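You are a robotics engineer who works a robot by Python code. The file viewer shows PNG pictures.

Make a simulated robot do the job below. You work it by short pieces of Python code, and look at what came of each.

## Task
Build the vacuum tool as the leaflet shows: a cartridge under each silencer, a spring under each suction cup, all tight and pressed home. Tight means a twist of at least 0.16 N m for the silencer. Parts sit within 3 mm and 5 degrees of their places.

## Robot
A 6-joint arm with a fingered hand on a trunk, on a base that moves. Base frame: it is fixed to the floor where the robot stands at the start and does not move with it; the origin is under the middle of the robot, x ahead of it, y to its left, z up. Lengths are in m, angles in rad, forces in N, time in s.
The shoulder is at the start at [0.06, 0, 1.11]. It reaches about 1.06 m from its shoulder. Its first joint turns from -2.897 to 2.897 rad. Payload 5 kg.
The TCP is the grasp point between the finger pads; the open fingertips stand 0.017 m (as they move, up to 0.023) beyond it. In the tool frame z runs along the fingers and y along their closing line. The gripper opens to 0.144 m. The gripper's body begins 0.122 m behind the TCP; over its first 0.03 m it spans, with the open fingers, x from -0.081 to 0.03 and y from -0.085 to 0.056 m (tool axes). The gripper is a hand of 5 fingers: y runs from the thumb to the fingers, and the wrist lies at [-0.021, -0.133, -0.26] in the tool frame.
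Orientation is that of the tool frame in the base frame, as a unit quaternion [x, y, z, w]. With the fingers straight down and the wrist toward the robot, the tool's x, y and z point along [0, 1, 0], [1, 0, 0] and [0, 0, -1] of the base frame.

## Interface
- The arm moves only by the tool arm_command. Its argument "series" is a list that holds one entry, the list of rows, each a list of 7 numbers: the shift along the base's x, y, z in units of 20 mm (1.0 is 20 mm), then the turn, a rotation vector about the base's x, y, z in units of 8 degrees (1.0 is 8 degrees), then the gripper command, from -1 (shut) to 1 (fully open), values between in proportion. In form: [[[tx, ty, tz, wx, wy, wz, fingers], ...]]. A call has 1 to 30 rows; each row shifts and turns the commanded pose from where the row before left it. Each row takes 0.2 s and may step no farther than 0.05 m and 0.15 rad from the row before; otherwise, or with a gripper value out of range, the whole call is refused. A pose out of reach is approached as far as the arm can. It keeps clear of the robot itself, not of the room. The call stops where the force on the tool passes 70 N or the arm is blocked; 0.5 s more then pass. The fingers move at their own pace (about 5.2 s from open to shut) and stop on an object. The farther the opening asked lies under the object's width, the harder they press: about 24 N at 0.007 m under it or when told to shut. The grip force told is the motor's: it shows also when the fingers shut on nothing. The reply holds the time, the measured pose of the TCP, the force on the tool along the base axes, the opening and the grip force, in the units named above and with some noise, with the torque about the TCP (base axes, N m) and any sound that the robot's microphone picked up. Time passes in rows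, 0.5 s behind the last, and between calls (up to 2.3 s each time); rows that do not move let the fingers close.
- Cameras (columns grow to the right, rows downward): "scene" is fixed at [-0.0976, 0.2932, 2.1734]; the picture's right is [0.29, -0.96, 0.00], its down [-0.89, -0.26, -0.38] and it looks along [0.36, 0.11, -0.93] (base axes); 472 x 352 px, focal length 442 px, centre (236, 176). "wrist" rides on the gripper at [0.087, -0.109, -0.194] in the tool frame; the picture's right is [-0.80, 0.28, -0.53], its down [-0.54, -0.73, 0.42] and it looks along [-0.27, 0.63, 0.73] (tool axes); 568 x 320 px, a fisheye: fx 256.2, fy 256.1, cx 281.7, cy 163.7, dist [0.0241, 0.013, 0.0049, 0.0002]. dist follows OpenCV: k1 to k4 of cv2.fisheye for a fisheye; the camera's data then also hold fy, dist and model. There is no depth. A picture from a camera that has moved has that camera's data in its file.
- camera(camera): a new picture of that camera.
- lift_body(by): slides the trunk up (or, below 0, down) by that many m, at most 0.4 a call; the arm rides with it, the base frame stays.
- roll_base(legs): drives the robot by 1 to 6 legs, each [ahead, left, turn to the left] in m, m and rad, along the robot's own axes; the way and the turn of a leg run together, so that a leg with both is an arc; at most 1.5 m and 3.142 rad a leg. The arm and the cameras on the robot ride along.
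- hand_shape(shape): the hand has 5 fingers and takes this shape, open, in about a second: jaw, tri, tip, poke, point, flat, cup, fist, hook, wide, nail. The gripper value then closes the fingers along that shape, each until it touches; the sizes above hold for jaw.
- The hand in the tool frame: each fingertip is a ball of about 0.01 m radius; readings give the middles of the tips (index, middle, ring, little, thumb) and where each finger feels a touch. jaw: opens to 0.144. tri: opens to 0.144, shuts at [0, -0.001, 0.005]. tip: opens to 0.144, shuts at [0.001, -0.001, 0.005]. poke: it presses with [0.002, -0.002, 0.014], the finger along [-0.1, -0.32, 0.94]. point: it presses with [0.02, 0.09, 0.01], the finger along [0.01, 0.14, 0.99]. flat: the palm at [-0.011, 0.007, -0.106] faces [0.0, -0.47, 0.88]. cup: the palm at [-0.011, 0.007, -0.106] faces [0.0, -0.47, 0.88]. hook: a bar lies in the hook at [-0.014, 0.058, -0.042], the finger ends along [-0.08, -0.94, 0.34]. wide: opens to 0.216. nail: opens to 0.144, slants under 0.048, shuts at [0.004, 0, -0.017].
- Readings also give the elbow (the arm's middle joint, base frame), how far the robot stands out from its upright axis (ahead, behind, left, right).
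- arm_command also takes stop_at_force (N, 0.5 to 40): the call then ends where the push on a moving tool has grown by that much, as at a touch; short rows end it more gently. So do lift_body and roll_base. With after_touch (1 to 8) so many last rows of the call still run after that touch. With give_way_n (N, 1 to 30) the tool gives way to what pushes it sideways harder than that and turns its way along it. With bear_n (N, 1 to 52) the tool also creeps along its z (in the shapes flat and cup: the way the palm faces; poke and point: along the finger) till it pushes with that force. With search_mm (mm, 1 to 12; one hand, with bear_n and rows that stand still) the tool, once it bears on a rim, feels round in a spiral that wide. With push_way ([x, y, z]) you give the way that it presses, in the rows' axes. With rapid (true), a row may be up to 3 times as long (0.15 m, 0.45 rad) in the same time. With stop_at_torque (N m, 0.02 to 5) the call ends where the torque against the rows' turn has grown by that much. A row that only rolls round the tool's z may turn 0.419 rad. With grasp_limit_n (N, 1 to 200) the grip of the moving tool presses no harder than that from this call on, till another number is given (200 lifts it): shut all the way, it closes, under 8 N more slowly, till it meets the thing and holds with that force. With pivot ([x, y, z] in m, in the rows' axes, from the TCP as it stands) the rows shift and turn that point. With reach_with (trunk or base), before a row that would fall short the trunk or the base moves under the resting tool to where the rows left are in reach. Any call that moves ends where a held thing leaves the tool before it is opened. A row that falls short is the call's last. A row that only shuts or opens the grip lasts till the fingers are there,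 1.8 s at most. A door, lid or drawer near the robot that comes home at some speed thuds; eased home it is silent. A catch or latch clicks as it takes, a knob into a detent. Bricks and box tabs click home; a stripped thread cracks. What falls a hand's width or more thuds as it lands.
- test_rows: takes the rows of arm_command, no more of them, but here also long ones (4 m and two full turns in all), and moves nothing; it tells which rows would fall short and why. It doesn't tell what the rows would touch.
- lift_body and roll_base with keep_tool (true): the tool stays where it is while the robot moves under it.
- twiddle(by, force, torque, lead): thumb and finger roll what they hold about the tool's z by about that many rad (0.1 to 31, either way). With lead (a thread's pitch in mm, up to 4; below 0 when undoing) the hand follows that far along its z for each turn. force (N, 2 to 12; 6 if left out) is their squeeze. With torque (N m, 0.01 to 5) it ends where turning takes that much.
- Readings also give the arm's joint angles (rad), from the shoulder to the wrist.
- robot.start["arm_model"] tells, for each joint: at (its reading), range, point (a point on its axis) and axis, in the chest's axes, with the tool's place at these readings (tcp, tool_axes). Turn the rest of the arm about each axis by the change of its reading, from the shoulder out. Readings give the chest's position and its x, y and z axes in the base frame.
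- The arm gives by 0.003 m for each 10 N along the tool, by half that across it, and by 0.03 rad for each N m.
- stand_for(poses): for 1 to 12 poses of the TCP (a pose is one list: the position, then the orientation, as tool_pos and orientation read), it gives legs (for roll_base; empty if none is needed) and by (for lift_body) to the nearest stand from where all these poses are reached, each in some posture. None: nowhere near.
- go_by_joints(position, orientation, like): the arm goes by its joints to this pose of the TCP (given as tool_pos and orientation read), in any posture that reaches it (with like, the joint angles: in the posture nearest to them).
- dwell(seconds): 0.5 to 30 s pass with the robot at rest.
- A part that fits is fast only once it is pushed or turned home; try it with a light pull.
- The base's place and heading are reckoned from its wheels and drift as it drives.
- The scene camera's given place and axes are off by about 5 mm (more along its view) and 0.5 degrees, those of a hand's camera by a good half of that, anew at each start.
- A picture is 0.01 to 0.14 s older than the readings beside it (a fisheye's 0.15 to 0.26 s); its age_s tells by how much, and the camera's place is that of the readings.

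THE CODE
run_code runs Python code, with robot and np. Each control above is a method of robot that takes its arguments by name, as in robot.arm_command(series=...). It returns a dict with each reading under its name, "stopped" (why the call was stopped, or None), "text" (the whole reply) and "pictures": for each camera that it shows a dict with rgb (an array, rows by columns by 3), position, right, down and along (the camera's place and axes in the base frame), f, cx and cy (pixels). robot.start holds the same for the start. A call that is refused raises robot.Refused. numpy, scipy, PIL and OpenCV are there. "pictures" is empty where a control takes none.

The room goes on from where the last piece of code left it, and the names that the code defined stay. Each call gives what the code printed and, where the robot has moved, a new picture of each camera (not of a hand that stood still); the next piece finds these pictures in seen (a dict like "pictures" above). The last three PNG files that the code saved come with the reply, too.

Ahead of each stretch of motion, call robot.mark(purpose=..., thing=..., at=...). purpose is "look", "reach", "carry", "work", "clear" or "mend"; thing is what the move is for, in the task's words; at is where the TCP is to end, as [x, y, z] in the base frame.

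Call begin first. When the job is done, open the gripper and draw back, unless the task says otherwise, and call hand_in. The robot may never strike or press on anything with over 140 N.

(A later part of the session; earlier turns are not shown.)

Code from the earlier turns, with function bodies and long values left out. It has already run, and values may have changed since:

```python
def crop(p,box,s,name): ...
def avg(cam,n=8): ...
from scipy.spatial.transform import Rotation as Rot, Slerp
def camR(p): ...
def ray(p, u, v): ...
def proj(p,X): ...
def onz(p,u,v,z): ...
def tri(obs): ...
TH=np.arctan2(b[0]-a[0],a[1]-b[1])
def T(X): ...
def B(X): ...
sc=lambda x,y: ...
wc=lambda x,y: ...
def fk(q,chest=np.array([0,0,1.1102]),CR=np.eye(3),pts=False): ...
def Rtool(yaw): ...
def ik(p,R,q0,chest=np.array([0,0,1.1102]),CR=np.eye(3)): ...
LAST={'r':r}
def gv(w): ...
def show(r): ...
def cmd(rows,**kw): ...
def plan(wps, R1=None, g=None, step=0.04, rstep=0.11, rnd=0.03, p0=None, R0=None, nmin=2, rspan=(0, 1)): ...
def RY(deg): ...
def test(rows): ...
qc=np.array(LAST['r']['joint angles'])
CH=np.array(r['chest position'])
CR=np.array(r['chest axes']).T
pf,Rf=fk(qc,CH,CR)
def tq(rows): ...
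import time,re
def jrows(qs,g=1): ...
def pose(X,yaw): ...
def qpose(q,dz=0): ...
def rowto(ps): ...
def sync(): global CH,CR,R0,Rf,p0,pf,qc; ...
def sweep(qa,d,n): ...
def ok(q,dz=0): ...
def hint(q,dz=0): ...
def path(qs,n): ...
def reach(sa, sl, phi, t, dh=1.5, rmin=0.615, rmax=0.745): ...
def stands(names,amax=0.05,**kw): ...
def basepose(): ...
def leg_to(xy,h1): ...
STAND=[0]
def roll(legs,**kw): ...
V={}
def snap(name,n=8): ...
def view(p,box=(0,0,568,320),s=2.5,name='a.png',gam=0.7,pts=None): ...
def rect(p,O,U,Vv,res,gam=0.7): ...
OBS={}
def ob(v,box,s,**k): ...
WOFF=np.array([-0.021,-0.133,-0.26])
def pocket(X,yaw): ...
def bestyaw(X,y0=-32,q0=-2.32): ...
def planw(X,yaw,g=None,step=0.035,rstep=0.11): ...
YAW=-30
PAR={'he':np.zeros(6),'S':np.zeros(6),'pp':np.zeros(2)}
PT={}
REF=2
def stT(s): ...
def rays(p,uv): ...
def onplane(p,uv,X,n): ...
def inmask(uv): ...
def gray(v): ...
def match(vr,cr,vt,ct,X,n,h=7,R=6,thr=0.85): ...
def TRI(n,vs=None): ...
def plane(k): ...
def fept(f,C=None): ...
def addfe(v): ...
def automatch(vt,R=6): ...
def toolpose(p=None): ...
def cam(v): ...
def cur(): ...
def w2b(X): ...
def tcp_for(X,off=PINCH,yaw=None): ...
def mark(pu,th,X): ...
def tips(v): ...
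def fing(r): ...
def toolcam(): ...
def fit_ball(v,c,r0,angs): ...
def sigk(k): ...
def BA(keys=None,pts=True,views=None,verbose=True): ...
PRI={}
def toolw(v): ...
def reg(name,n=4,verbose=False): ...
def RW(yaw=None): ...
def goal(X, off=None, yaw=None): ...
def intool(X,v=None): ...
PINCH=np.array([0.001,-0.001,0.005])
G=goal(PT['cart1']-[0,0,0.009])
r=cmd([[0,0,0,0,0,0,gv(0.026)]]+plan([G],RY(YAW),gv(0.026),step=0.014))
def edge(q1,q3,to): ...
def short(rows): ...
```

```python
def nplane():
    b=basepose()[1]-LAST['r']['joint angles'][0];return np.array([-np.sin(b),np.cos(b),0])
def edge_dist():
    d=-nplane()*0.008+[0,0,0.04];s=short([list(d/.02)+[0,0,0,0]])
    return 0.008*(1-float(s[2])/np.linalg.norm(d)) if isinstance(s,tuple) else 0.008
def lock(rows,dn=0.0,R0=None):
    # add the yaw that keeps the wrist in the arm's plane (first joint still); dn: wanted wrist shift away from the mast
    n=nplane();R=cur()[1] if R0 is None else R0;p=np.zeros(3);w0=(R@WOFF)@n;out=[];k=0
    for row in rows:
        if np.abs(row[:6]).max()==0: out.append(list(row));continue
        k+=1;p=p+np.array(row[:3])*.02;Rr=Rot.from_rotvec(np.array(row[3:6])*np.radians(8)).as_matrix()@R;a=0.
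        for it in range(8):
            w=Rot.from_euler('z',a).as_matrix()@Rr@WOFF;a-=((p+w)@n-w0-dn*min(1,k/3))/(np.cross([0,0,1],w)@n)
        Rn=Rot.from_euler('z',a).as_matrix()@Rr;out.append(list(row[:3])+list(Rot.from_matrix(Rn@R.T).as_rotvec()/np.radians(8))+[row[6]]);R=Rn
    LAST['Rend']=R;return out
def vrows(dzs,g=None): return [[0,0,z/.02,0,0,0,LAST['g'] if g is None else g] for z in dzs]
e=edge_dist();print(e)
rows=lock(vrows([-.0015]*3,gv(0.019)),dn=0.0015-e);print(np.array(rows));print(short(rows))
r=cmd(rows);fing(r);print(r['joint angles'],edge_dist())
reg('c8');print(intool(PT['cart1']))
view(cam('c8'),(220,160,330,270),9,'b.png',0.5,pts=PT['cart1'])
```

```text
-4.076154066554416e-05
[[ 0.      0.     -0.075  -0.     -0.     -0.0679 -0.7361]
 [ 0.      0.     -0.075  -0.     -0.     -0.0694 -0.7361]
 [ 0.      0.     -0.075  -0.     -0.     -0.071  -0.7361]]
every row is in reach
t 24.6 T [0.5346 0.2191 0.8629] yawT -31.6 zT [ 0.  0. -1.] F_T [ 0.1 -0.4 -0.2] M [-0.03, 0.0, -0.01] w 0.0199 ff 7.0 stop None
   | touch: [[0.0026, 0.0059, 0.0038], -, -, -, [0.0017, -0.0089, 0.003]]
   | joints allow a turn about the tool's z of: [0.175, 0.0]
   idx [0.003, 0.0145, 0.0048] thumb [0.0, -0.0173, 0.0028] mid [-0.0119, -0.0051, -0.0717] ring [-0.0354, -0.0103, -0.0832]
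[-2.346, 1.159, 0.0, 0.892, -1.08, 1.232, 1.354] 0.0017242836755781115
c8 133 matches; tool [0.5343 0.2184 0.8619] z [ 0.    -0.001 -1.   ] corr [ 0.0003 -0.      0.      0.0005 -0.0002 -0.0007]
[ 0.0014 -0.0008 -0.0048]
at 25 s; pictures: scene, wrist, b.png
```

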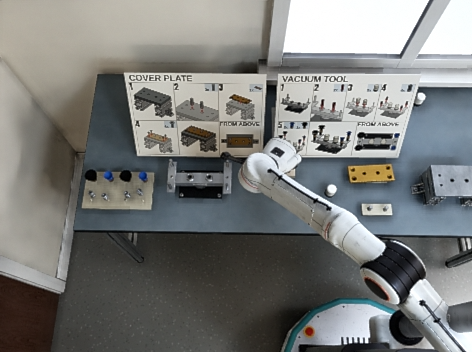

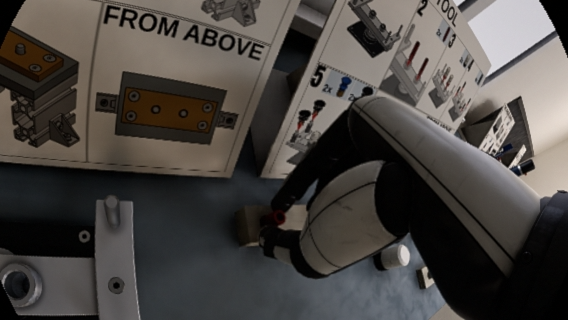

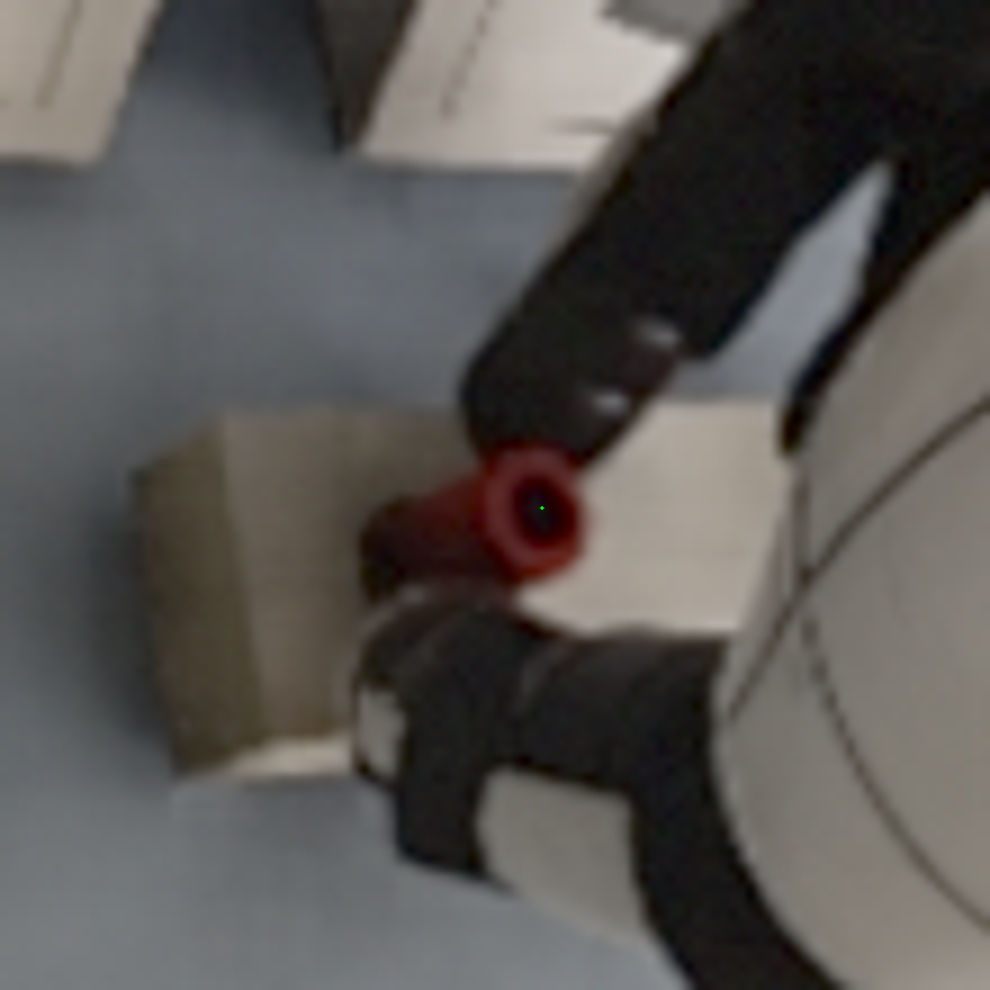

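```python
mark('carry','cartridge',w2b([0.484,0.475,0.91]))
r=cmd(vrows([0,0.002,0.003,0.003],gv(0.015)));fing(r)
reg('c9');view(cam('c9'),(220,160,330,270),9,'b.png',0.5,pts=PT['cart1'])
```

```text
t 25.9 T [0.5329 0.2178 0.8696] yawT -31.6 zT [ 0.  0. -1.] F_T [-0.3 -1.4 -0.8] M [-0.03, -0.01, -0.01] w 0.0159 ff 3.8 stop None
   | touch: [[0.0024, 0.0066, 0.0051], -, -, -, [0.002, -0.0082, 0.0035]]
   | joints allow a turn about the tool's z of: [0.175, 0.0]
   idx [0.0005, 0.014, 0.005] thumb [-0.0007, -0.0182, 0.0026] mid [-0.0124, -0.0029, -0.0835] ring [-0.0364, -0.0075, -0.0933]
c9 138 matches; tool [0.5339 0.2184 0.8695] z [ 0.    -0.002 -1.   ] corr [ 0.0002 -0.0003 -0.0016  0.0015 -0.0011 -0.0016]
at 26 s; pictures: scene, wrist, b.png
```

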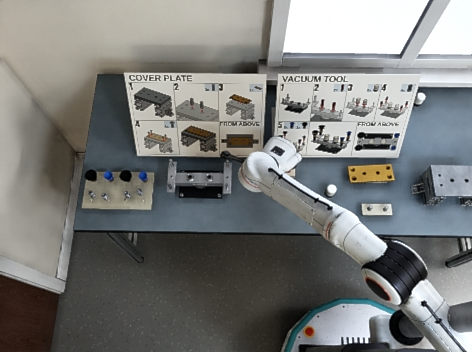

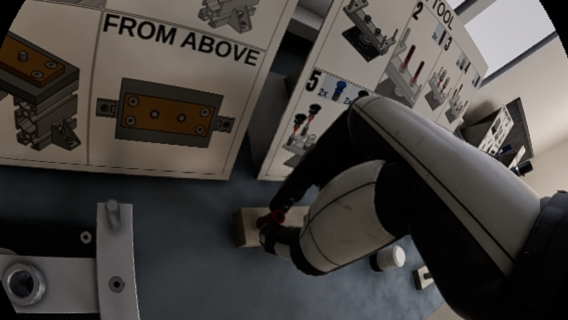

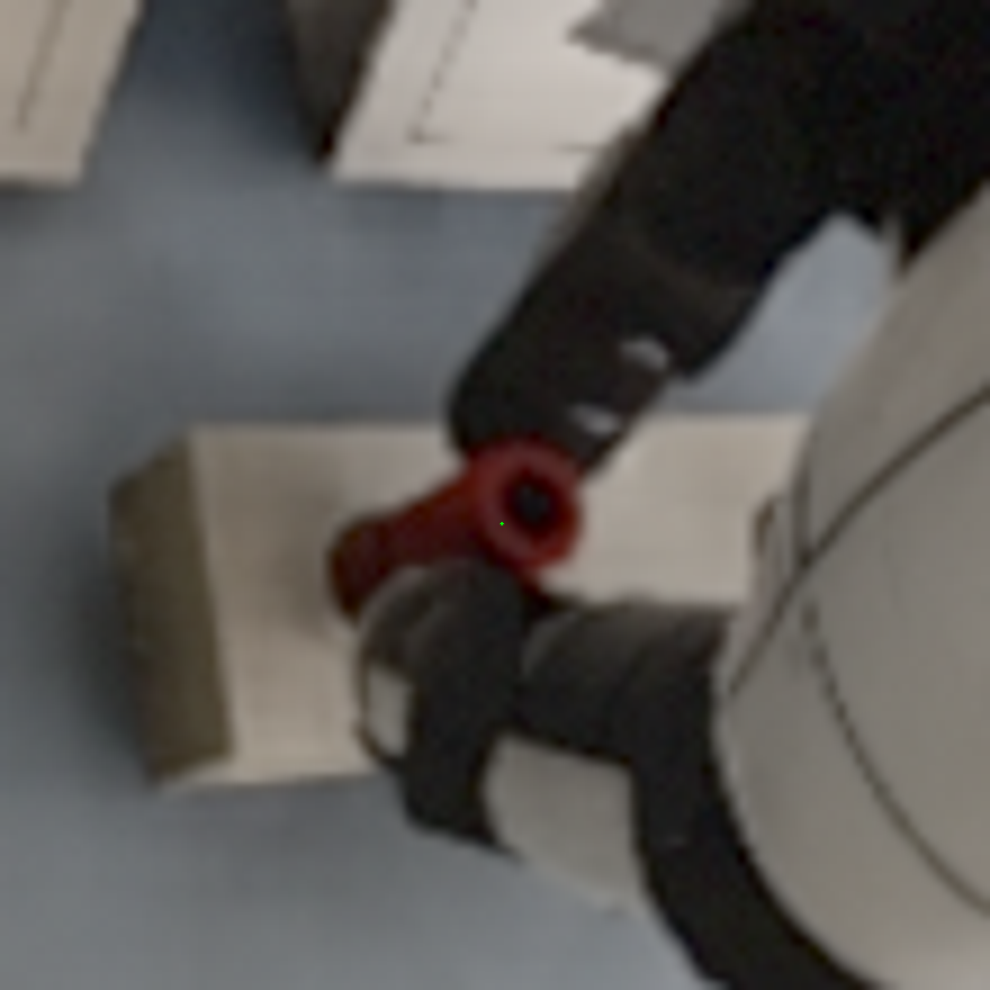

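```python
def shoulder():
    p,h=basepose();return np.r_[p+0.06*np.array([np.cos(h),np.sin(h)]),0]
def arm_state():
    p,R=cur();w=p+R@WOFF-shoulder();n=nplane();return np.hypot(*w[:2]),np.degrees(np.arctan2(R[1,1],R[0,1])-np.arctan2(-n[0],n[1]))
def tcp_at(rw,psi,z):
    p,R=cur();n=nplane();u=np.array([n[1],-n[0],0]);r0,ps0=arm_state()
    X=p+R@WOFF+u*(rw-r0)-Rot.from_euler('z',psi-ps0,degrees=True).as_matrix()@R@WOFF;X[2]=z;return X
def fixedge(): 
    e=edge_dist();print('edge %.4f'%e);return 0.0 if 0.0009<e<0.0026 else 0.0017-e
def run(rows,dn=0.0,**kw):
    rows=lock(rows,dn);s=short(rows)
    if isinstance(s,tuple): raise RuntimeError(str(s))
    r=cmd(rows,**kw);print('   idx',r['fingertips'][0],'thumb',r['fingertips'][4],'q',r['joint angles']);return r
def show(r):
    p=np.array(r['tool_pos']);R=Rot.from_quat(r['orientation']).as_matrix()
    print('t',r['time_s'],'T',T(p),'yawT %.1f'%np.degrees(np.arctan2(R[1,1],R[0,1])-TH),'F_T',T(r['wrist_force']).round(1),'M',r['moment'],'w',r['width'],'ff',r['finger_force'],'stop',r['stopped'])
    std=('time_s','tool_pos','orientation','wrist_force','moment','width','finger_force','shape','fingertips','joint angles','elbow','trunk travel','robot x','stands out','chest ','joints allow')
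    for l in r['text'].split('\n'):
        if not l.startswith(std): print('   |',l)
print(arm_state());p0,_=cur();X=tcp_at(0.69,-52,0.985);print(T(X))
r=run(plan([p0+[0,0,0.06],X],None,gv(0.011),step=0.016,rnd=0.03))
reg('c10');print(arm_state(),edge_dist());view(cam('c10'),(200,160,330,290),9,'b.png',0.5)
```

```text
(np.float64(0.7244517698857792), np.float64(-76.26805822905591))
[0.5199 0.2499 0.985 ]
t 28.5 T [0.5214 0.2495 0.9857] yawT -7.5 F_T [-0.3 -0.6 -0.5] M [-0.04, 0.03, -0.01] w 0.0161 ff 13.7 stop None
   | touch: [[0.0023, 0.0062, 0.0039], -, -, -, [0.0024, -0.0083, 0.0027]]
   idx [0.0017, 0.0134, 0.0034] thumb [-0.0006, -0.0162, 0.0039] q [-2.344, 0.866, 0.0, 1.114, -0.944, 0.99, 1.021]
c10 87 matches; tool [0.5197 0.2491 0.9839] z [ 0.002 -0.002 -1.   ] corr [-0.0008 -0.0005 -0.0009 -0.0049 -0.0028 -0.001 ]
(np.float64(0.6901495927091915), np.float64(-52.10641445620035)) 0.0005475868647490074
at 28 s; pictures: scene, wrist, b.png
```

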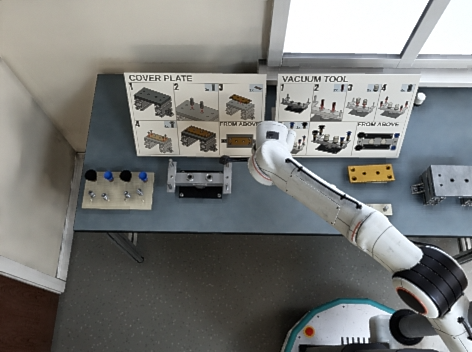

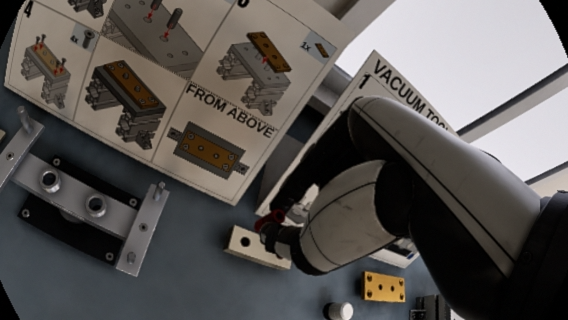

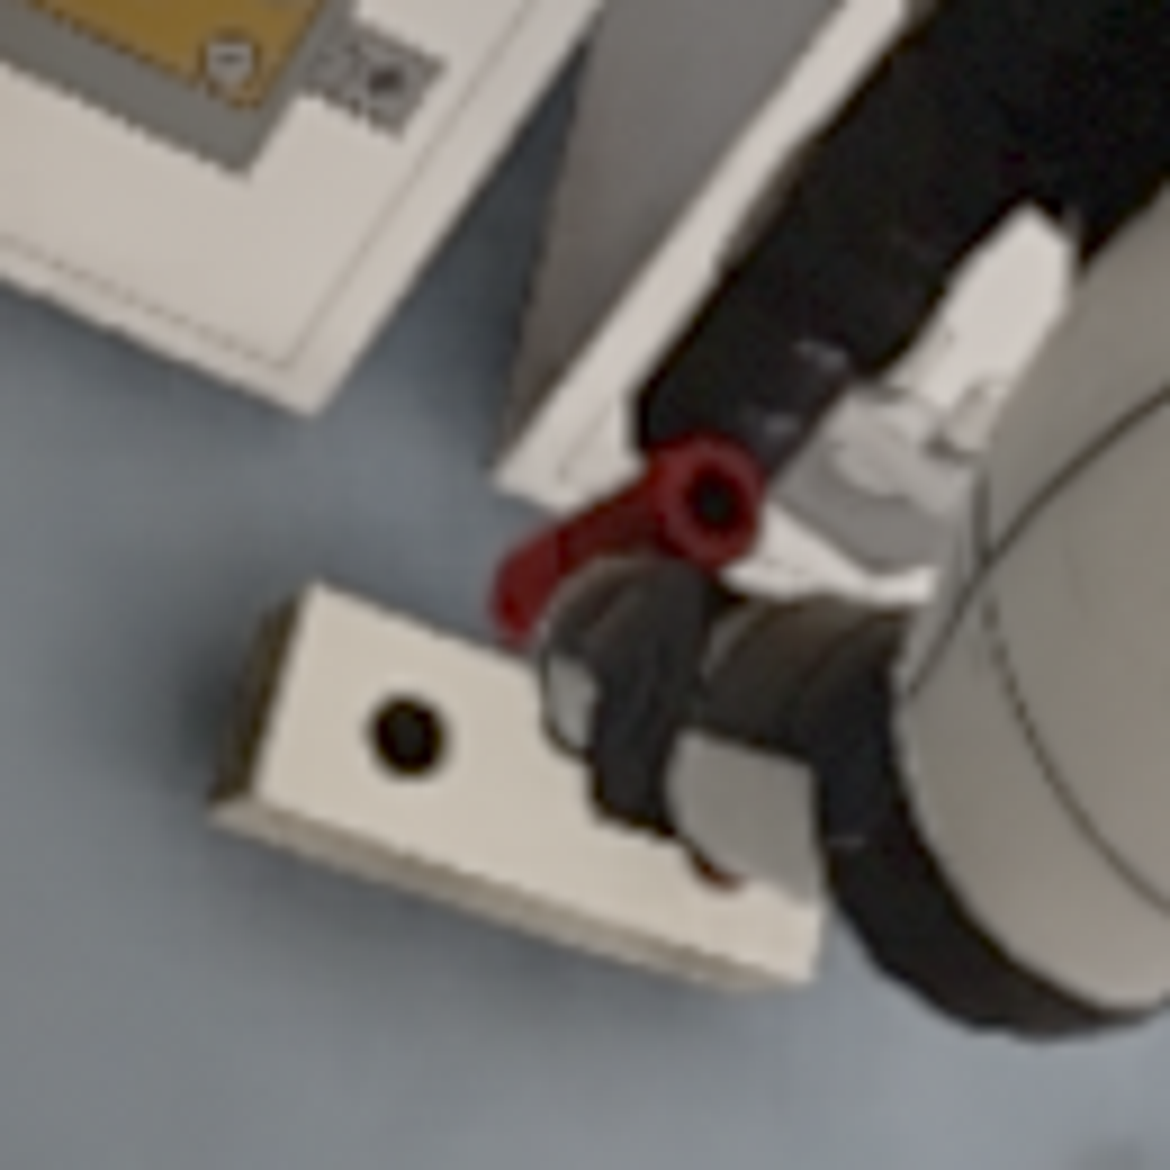

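```python
view(cam('c10'),(0,95,185,290),6.5,'a.png',0.6,pts=np.array([PT[n] for n in ['portL','portR','sL','sR','pNL','pNR','FR','cR1','cR2','cR3','cR4']]))
def drive_to(Xw,dh=0.0,frm=None):
    # move the base so that the hand, as it stands (or at frm), comes over world point Xw
    p,h=basepose();t=(cur()[0] if frm is None else frm)[:2];R2=Rot.from_euler('z',dh).as_matrix()[:2,:2]
    return roll([leg_to(w2b(Xw)[:2]-R2@(t-p),h+dh)])
r=drive_to(PT['portL']);fing(r)
reg('p1');view(cam('p1'),(130,150,330,320),6.5,'b.png',0.6,pts=np.array([PT[n] for n in ['portL','portR','sL','sR','pNL','pNR','FR','cL3','cL4']]))
```

```text
t 30.5 T [0.486  0.4732 0.9833] yawT -7.6 F_T [0.  0.  0.4] M [-0.02, -0.03, 0.02] w 0.0161 ff 14.1 stop None
   | touch: [[0.0022, 0.0063, 0.0041], -, -, -, [0.0015, -0.0078, 0.0031]]
base T [-0.1444  0.0454] -90.07 q [-2.344, 0.866, 0.0, 1.114, -0.942, 0.99, 1.023]
   idx [0.0017, 0.0134, 0.0034] thumb [-0.0006, -0.0162, 0.0039] mid [-0.0125, -0.003, -0.0837] ring [-0.0357, -0.0064, -0.0916]
stand 3 [-0.0017 -0.001  -0.0025] 8
p1 8 matches; tool [0.4857 0.4732 0.9844] z [-0.     0.002 -1.   ] corr [-0.     -0.     -0.0001 -0.      0.0002 -0.    ]
at 30 s; pictures: scene, wrist, a.png, b.png
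```

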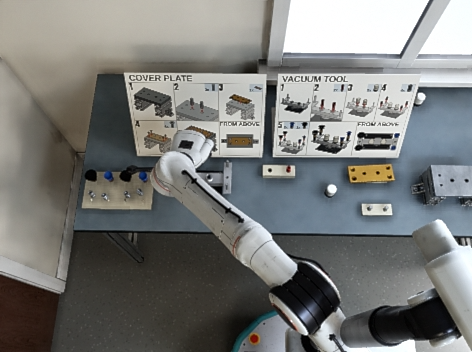

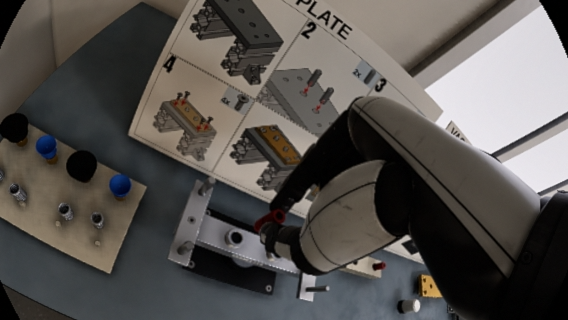

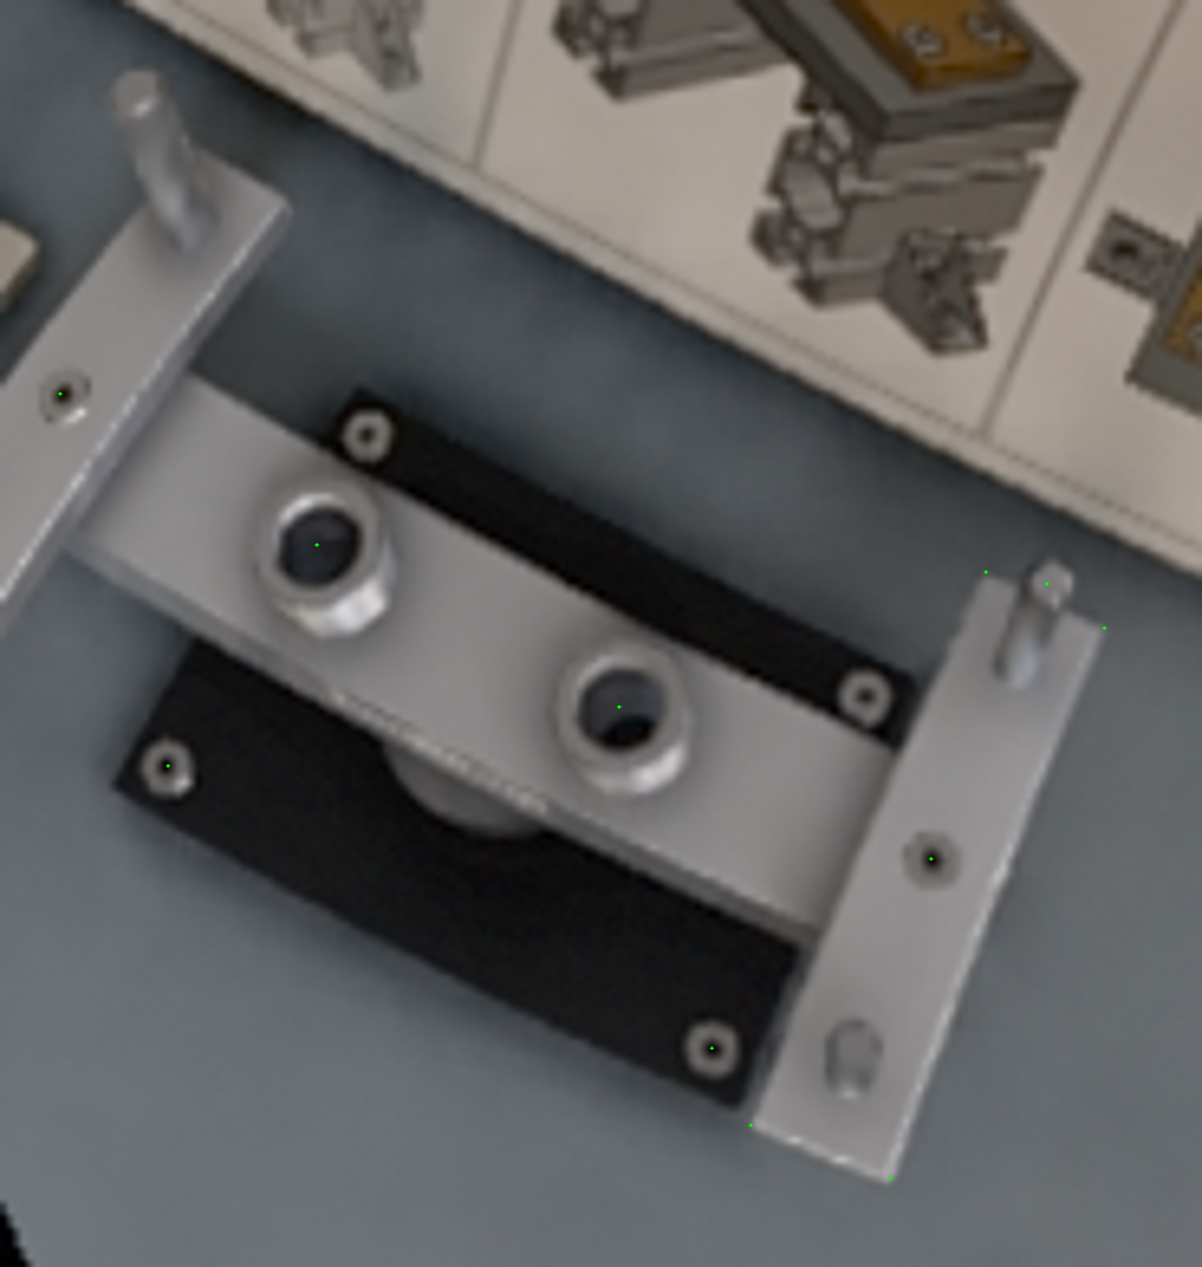

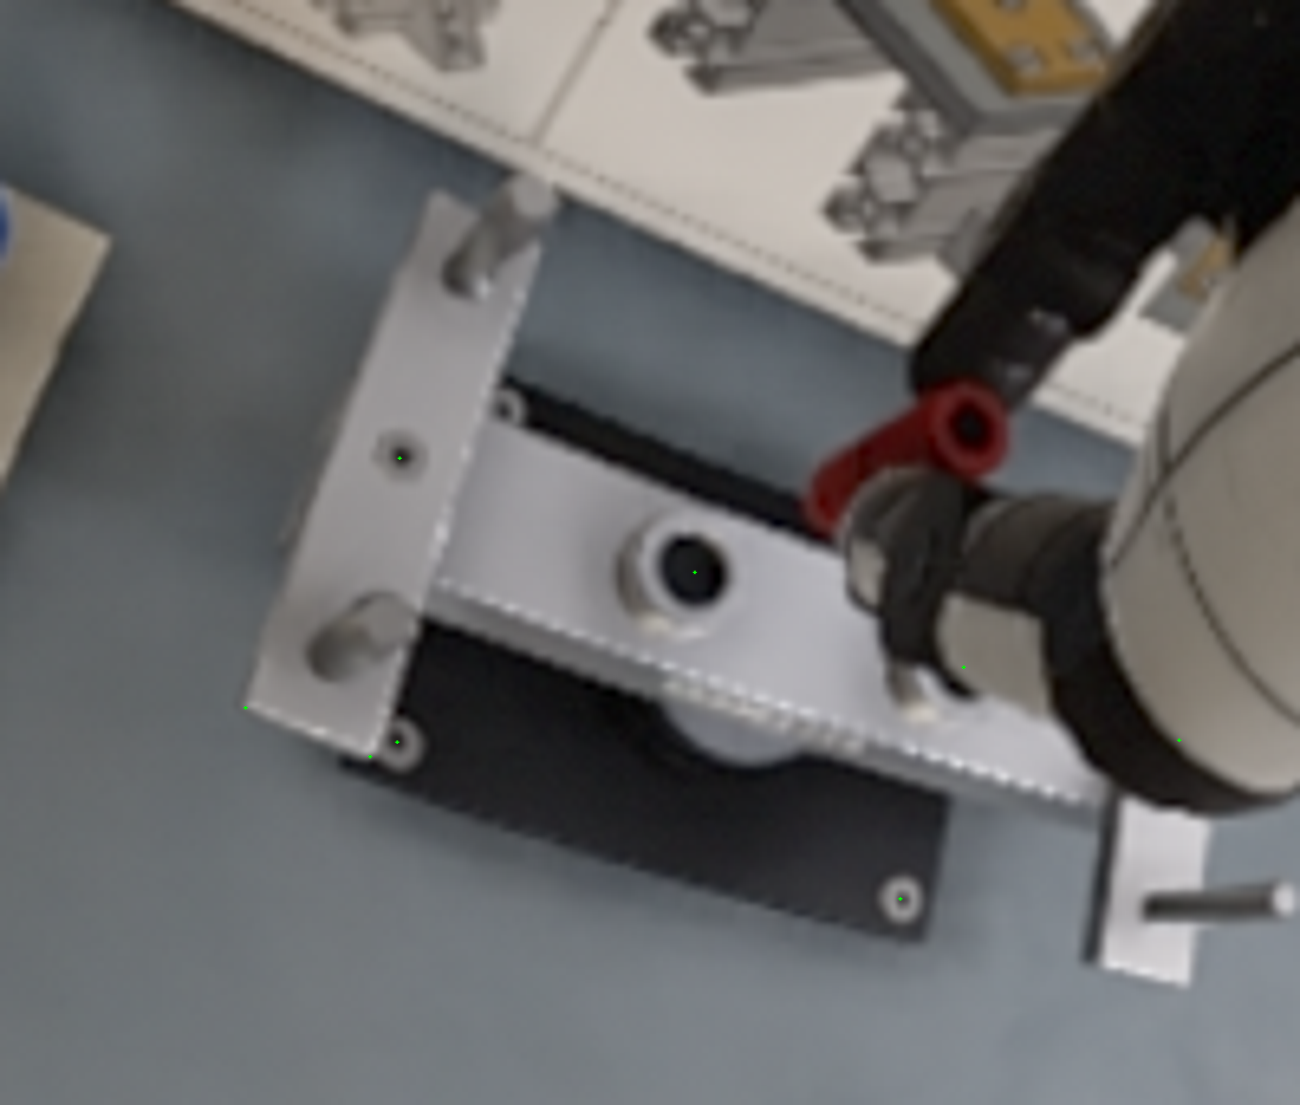

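```python
ob('c10',(0,95),6.5,portL=(319,543),portR=(617,707),sL=(64,394),sR=(932,859),pNL=(168,767),pNR=(712,1048),pFR=(865,697),pFL=(367,435),FR=(1050,583),FL=(137,94),cR2=(1104,629),cR3=(891,1182),cR4=(753,1126),bFL=None or (0,0))
OBS.pop(('c10','bFL'));ob('c10',(200,160),9,bFL=(314,581),bNL=(251,793),L1BR=(313,417))
ob('p1',(130,150),6.5,portL=(695,570),sL=(402,455),pNL=(399,744),pNR=(901,899),pFL=(503,411),FL=(535,196),NL=(395,617),NR=(1283,900),cL4=(245,708),cL1=(434,190),cR3=(1188,984))
addfe('p1');addfe('c10')
print([automatch(v,R=3) for v in ('t1','t2','c1','c10','p1')])
MAPV=['S','t1','t2','c1','c2','c6','c10','p1']
print(BA(views=MAPV))
for n in ['cart1','cart2','portL','portR','sL','sR','sil1','FR','NR','FL','NL','pNR','cR1']: print(n,PT[n])
def circ(c,r,ax=(0,0,1),n=40):
    ax=np.array(ax,float);ax/=np.linalg.norm(ax);u=np.cross(ax,[1,0,0.01]);u/=np.linalg.norm(u);v=np.cross(ax,u);t=np.linspace(0,2*np.pi,n,endpoint=False)
    return np.array(c)+r*(np.outer(np.cos(t),u)+np.outer(np.sin(t),v))
def tview(v): 
    t=toolcam();t['rgb']=V[v]['rgb'];return t
tc=tview('c10');top=onplane(tc,np.array([[200+710/9,160+502/9]]),np.array([0,-0.001,0]),np.array([0,1,0]))[0];print('top',top)
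view(tc,(240,195,300,245),20,'b.png',0.5,pts=np.vstack([circ(top+[0,0,z],0.0065) for z in (0,0.022,0.044)]))
view(cam('p1'),(0,100,160,290),6.5,'a.png',0.55)
```

```text
[239, 31, 83, 131, 44]
S  man 27 rms 0.21[('cL3', [-0.7, 0.5])]
t1  man 30 rms 0.22[('sil1', [0.8, -0.0])] auto 239 med 0.05
t2  man 19 rms 0.12[] auto 31 med 0.08
c1  man 19 rms 0.23[('L1BR', [-0.6, 0.7]), ('L2BL', [-0.7, 0.2])] auto 83 med 0.05
c2  man 2 rms 0.17[] auto 135 med 0.04
c6  man 3 rms 0.17[] auto 142 med 0.03
c10  man 16 rms 0.12[] auto 131 med 0.05
p1  man 11 rms 0.14[] auto 44 med 0.06
tips [[-0.4, 1.0], [1.0, -1.3], [0.6, -0.3], [-0.0, -0.2], [-1.9, -0.0]]
he [ 0.0006 -0.0015  0.0017  0.003   0.006  -0.0072] +- [0.0007 0.0009 0.0012 0.0025 0.0021 0.0032]
S [-0.0122  0.0046  0.0137 -0.0048 -0.0067 -0.0148] +- [0.0062 0.0061 0.005  0.0045 0.0043 0.0039]
pl [ 0.6346 -0.0273  0.5759  0.6322 -0.0151  0.5763] +- [0.0015 0.0043 0.0025 0.0015 0.0042 0.0023]
pp [ 0.0755 -0.0334] +- [0.3265 0.2778]
1 [-0.0081  0.005   0.0077] +- [0.0014 0.0017 0.0022]
3 [-0.0023 -0.0008 -0.0011] +- [0.0014 0.0014 0.0024]
v_t1 [-0.      0.     -0.      0.0006  0.0019  0.    ]
v_t2 [0.0002 0.0013 0.0005 0.0007 0.0025 0.0032]
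v_c1 [-0.0001 -0.0011  0.0002  0.0007 -0.0001 -0.0007]
v_c2 [-0.0001  0.0003 -0.0005  0.0003 -0.0003 -0.0005]
v_c6 [ 0.0007 -0.0007  0.0007  0.0028  0.0002 -0.001 ]
v_c10 [-0.0006  0.0001 -0.0008 -0.0046 -0.0025 -0.0018]
v_p1 [-0.     -0.     -0.0002  0.0022 -0.0014 -0.    ]
323.29786191356766
cart1 [0.5342 0.2205 0.8669]
cart2 [0.5351 0.1601 0.8668]
portL [0.4843 0.4754 0.8906]
portR [0.4852 0.4154 0.8906]
sL [0.4837 0.534  0.8875]
sR [0.4866 0.3573 0.8876]
sil1 [0.4686 0.0237 0.8627]
FR [0.5251 0.3578 0.9268]
NR [0.4482 0.3561 0.9272]
FL [0.5217 0.5342 0.9273]
NL [0.4453 0.5329 0.9303]
pNR [0.447  0.3839 0.8267]
cR1 [0.5387 0.37   0.8858]
top [ 0.0029 -0.001  -0.0048]
at 30 s; pictures: b.png, a.png
```

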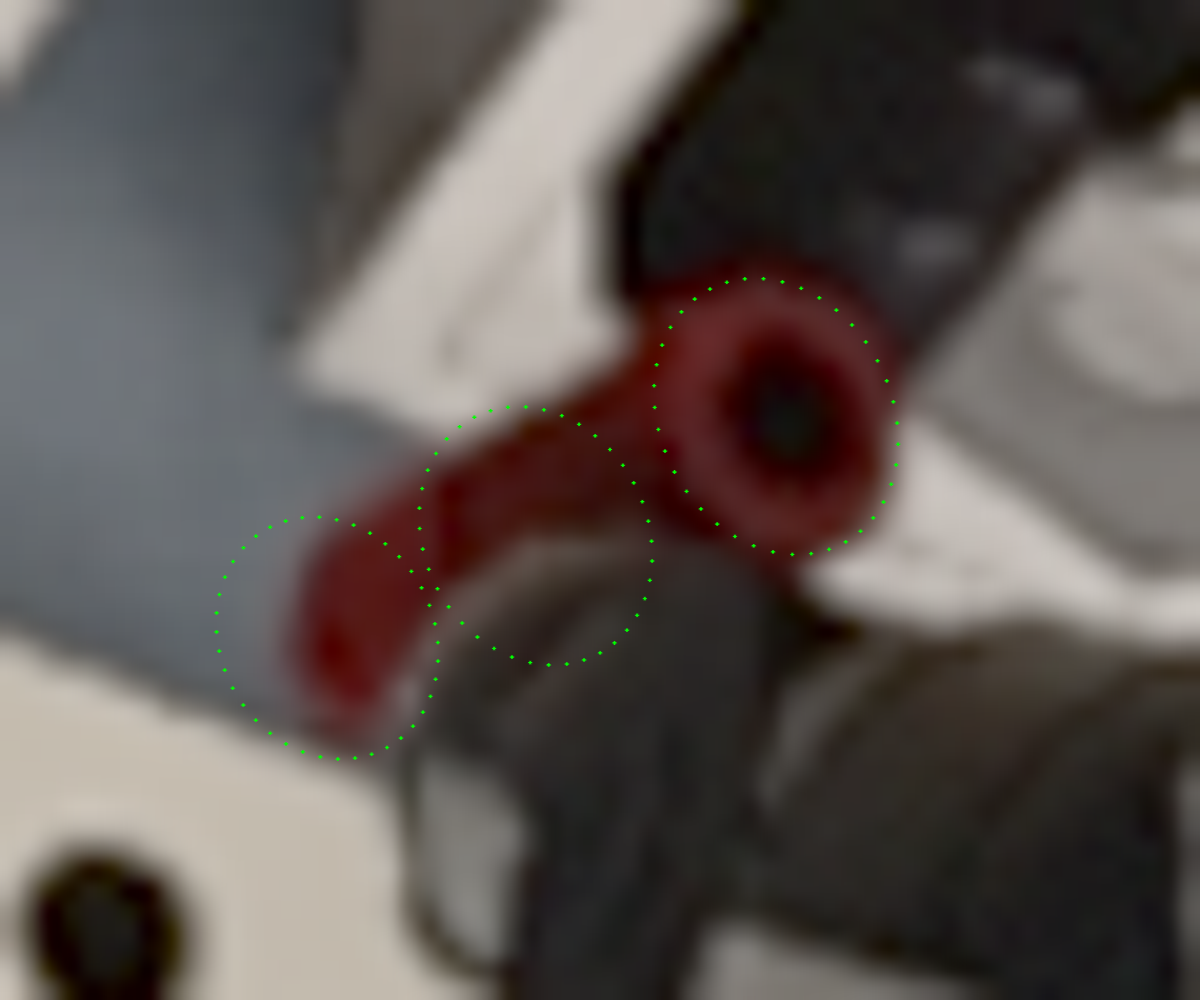

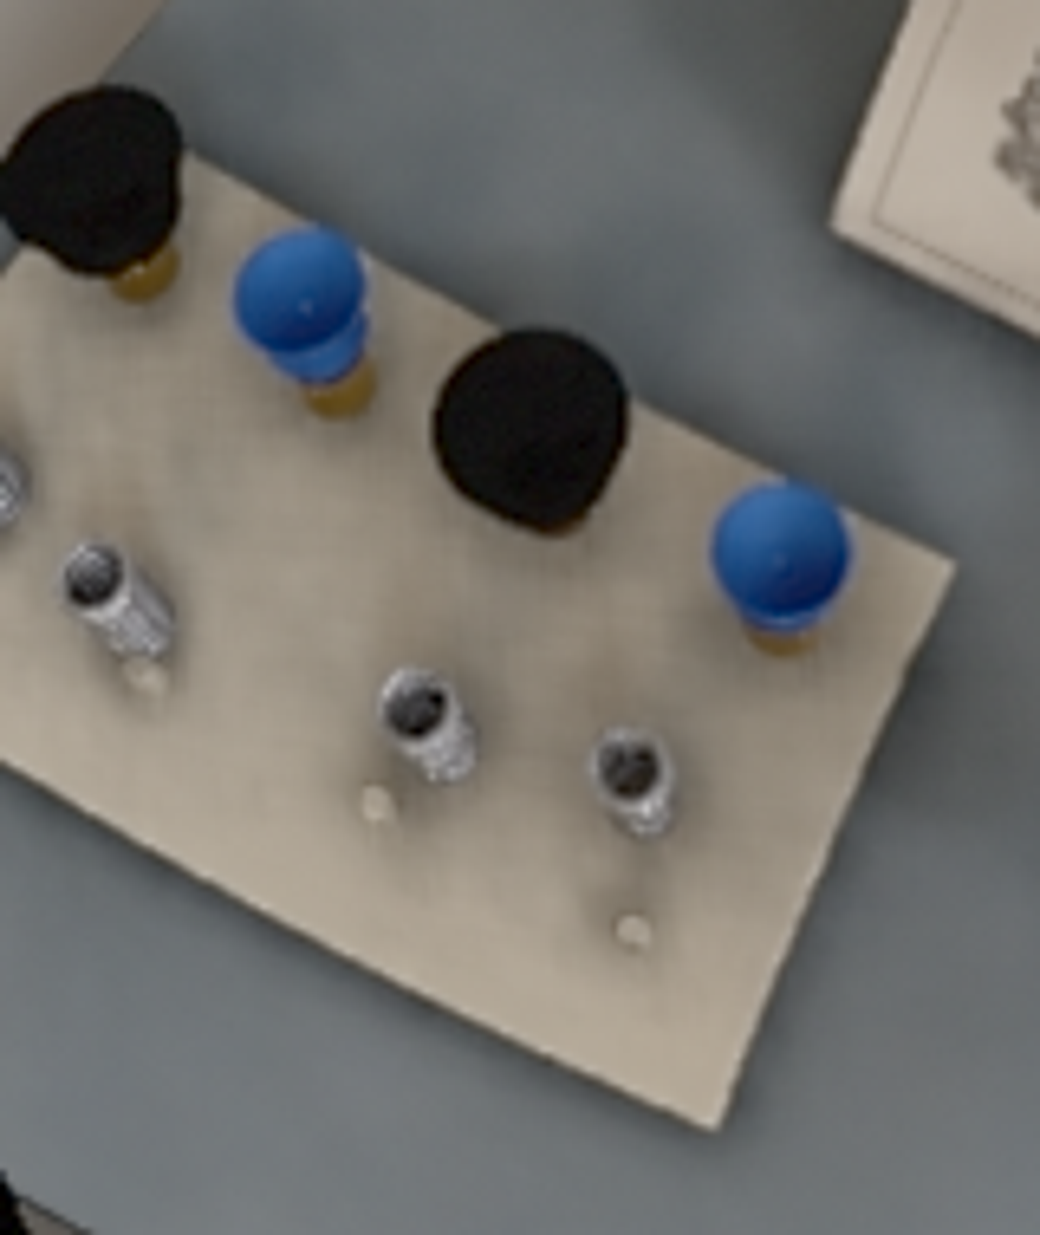

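```python
def delta(Xw,off):
    # base-frame shift that brings tool point off onto world point Xw, from the last registered picture
    tp,tR=toolw(LAST['v']);return B(stT(STAND[0])[0].T@(np.array(Xw)-tp-tR@off))
def rereg(name=None):
    name=name or LAST['v'];BA(keys=['v_'+name],pts=False,views=[name],verbose=True)
TIP=np.array([0.0027,-0.001,0.035])
p0,_=cur();X=p0+delta(PT['portL']+[0,0,0.005],TIP);mark('carry','cartridge',X-[0,0,0.024])
r=run(plan([X],step=0.014),fixedge())
reg('p2');print(intool(PT['portL']))
def over(v,box,s,name,Pw=None,Pt=None,gam=0.5):
    tp,tR=toolw(v);P_=[]
    if Pw is not None: P_.append(np.vstack(Pw))
    if Pt is not None: P_.append(np.vstack(Pt)@tR.T+tp)
    view(cam(v),box,s,name,gam,pts=np.vstack(P_) if P_ else None)
over('p2',(170,180,310,290),9,'b.png',[circ(PT['portL'],.007),circ(PT['portL'],.011),PT['sL'],PT['pNL'],PT['pNR']],[circ(top,.0065)])
```

```text
edge 0.0009
t 32.1 T [0.486  0.4736 0.9301] yawT -8.2 F_T [ 0.3 -0.9  0. ] M [-0.02, 0.01, 0.0] w 0.0135 ff 12.7 stop None
   | touch: [[0.003, 0.0078, 0.0051], -, -, -, [0.0027, -0.0068, 0.0041]]
   idx [0.0019, 0.0143, 0.0052] thumb [0.0011, -0.0157, 0.0032] q [-2.344, 0.935, 0.0, 1.129, -0.974, 0.92, 1.124]
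p2 118 matches; tool [0.4848 0.4742 0.93  ] z [-0.002  0.002 -1.   ] corr [-0.0007  0.001   0.0011  0.0017 -0.0011  0.0036]
[ 0.0011 -0.0005  0.0394]
at 32 s; pictures: scene, wrist, b.png
```

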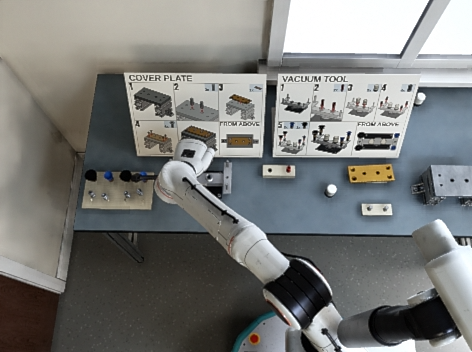

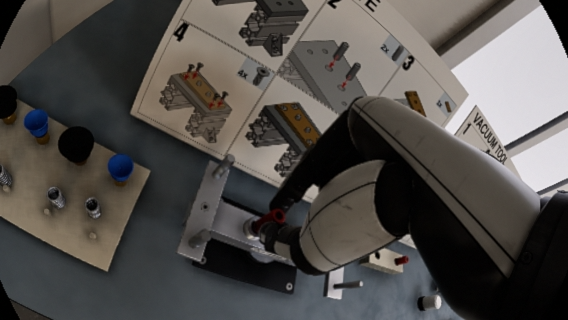

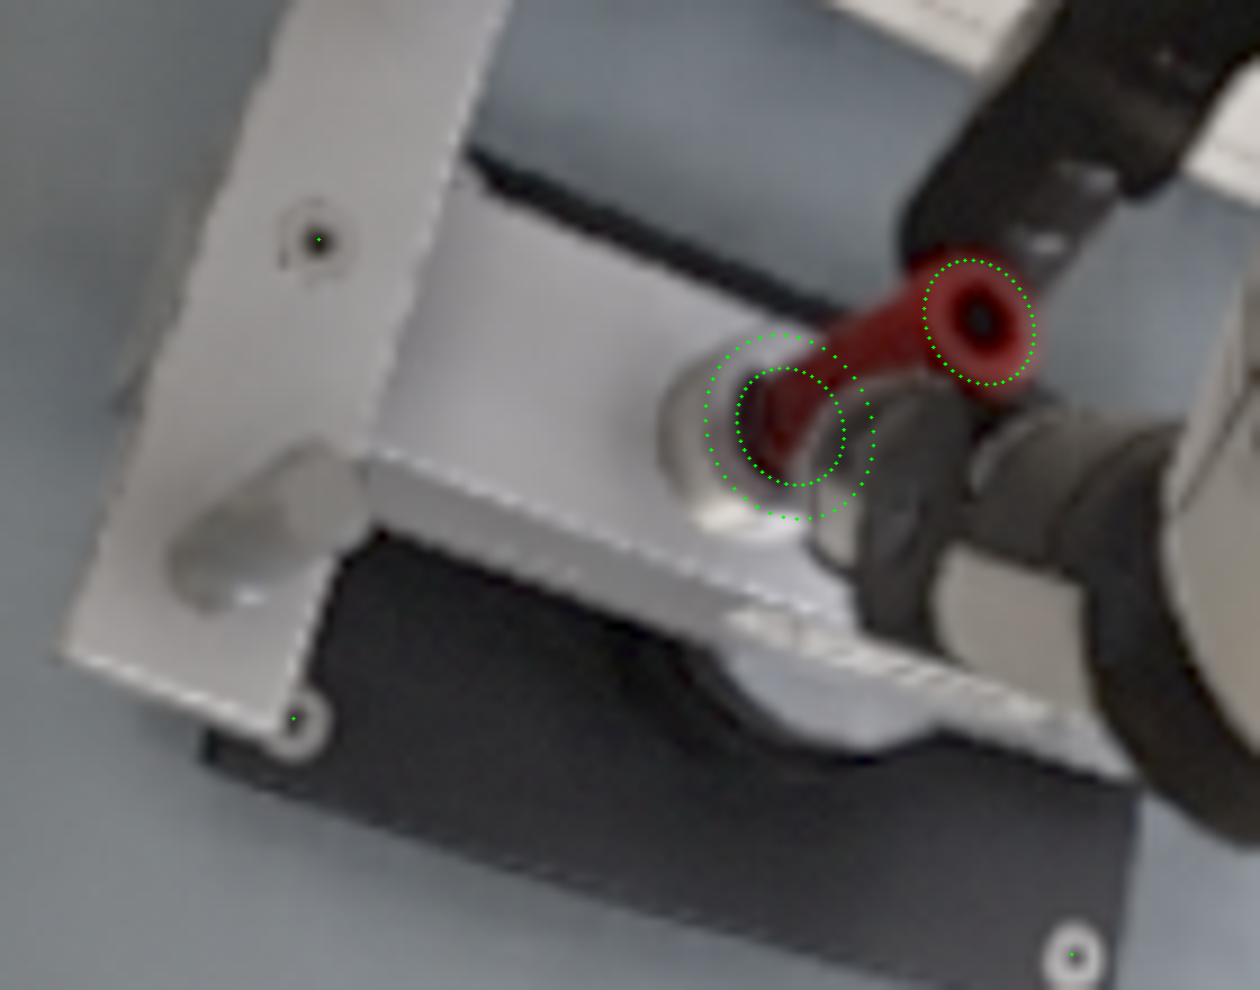

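```python
d=delta(PT['portL'],TIP);d[2]=-0.002
rows=[list(d/.02)+[0,0,0,gv(0.008)]]+vrows([-.002]*3+[-.003]*7,gv(0.008))
r=run(rows,fixedge(),stop_at_force=5)
reg('p3');print(intool(PT['portL']))
over('p3',(220,180,310,260),12,'b.png',[circ(PT['portL'],.011)],[circ(top,.0065)])
```

```text
edge 0.0009
t 35.2 T [0.4867 0.472  0.9039] yawT -8.6 F_T [0.7 0.3 3. ] M [0.02, -0.03, -0.02] w 0.0118 ff 13.3 stop stopped in row 11: the force on the tool changed by as much as was asked; the commanded pose now lies on the row's line, as far along as the tool got
   | touch: [[0.0025, 0.0075, 0.0066], -, -, -, [0.0014, -0.0085, 0.0052]]
   | stopped in row 11: the force on the tool changed by as much as was asked; the commanded pose now lies on the row's line, as far along as the tool got
   idx [0.0014, 0.014, 0.0046] thumb [0.0011, -0.0157, 0.0032] q [-2.344, 0.974, 0.0, 1.127, -0.993, 0.894, 1.175]
p3 124 matches; tool [0.4854 0.4723 0.9029] z [-0.001  0.002 -1.   ] corr [-0.0001  0.0011  0.0003  0.0007  0.0001  0.0015]
[ 0.0029 -0.0015  0.0123]
at 35 s; pictures: scene, wrist, b.png
```

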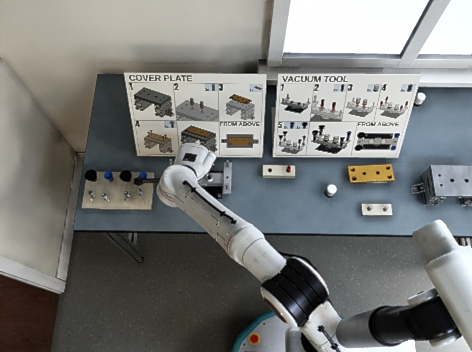

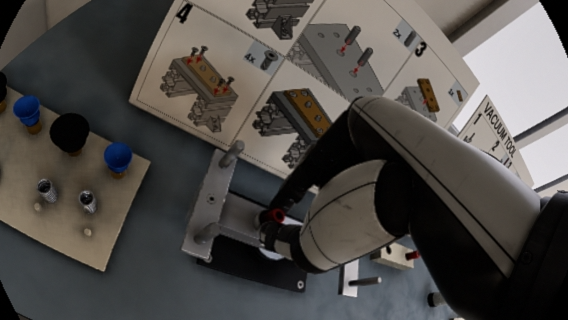

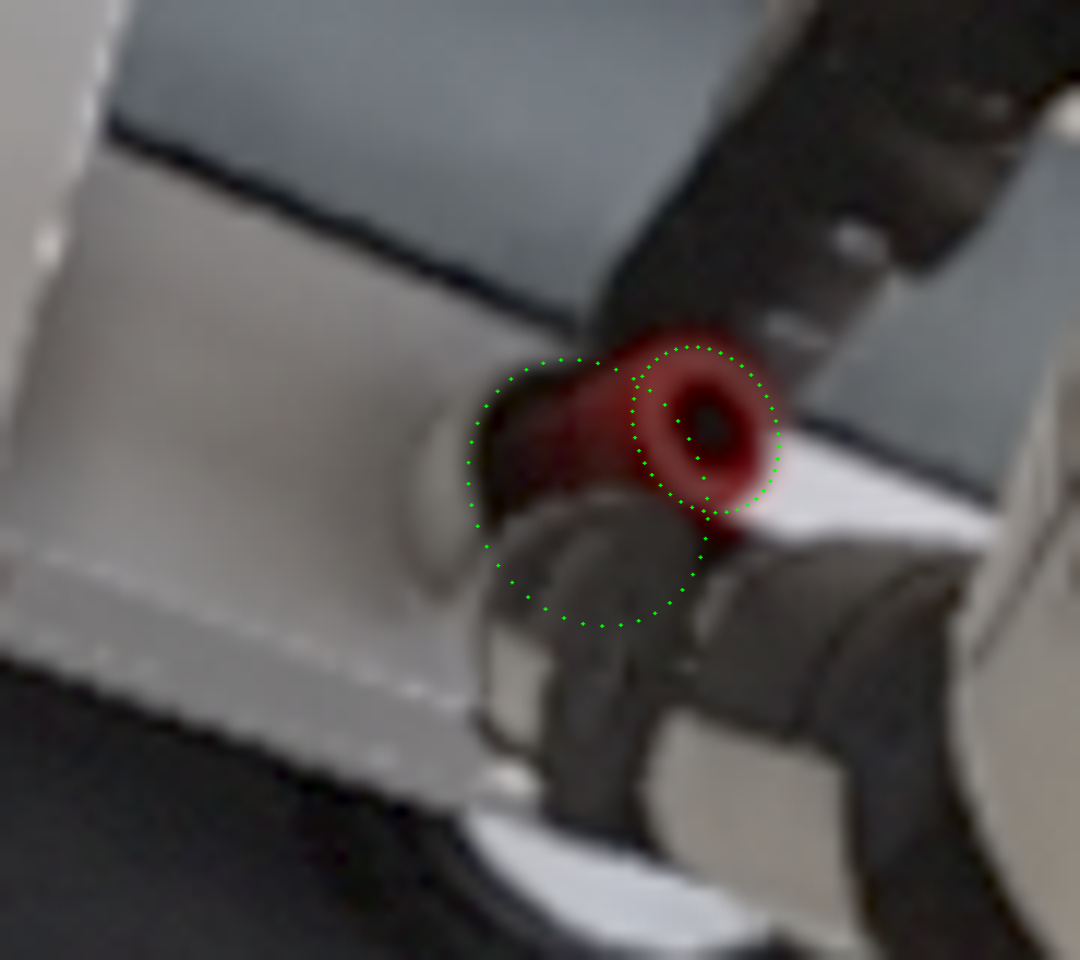

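```python
mark('work','cartridge',cur()[0]+[0,0,0.014])
r=run(vrows([0,.004,.008,.008,.005],gv(0.024)),fixedge())
reg('p4')
over('p4',(220,180,310,260),12,'b.png',[circ(PT['portL'],.011)]+[PT['portL']+[0,0,z] for z in (0.005,.01,.015,.02)])
```

```text
edge 0.0011
t 37.4 T [0.4853 0.4718 0.9294] yawT -8.6 F_T [0.3 1.2 0.3] M [0.0, 0.02, 0.0] w 0.0231 ff 0.0 stop None
   idx [0.0012, 0.0222, 0.006] thumb [0.0, -0.024, 0.005] q [-2.344, 0.935, 0.0, 1.129, -0.979, 0.925, 1.133]
p4 116 matches; tool [0.4846 0.4723 0.927 ] z [-0.002  0.002 -1.   ] corr [ 0.0001  0.0012 -0.0018  0.0016  0.0004 -0.0003]
at 37 s; pictures: scene, wrist, b.png
```

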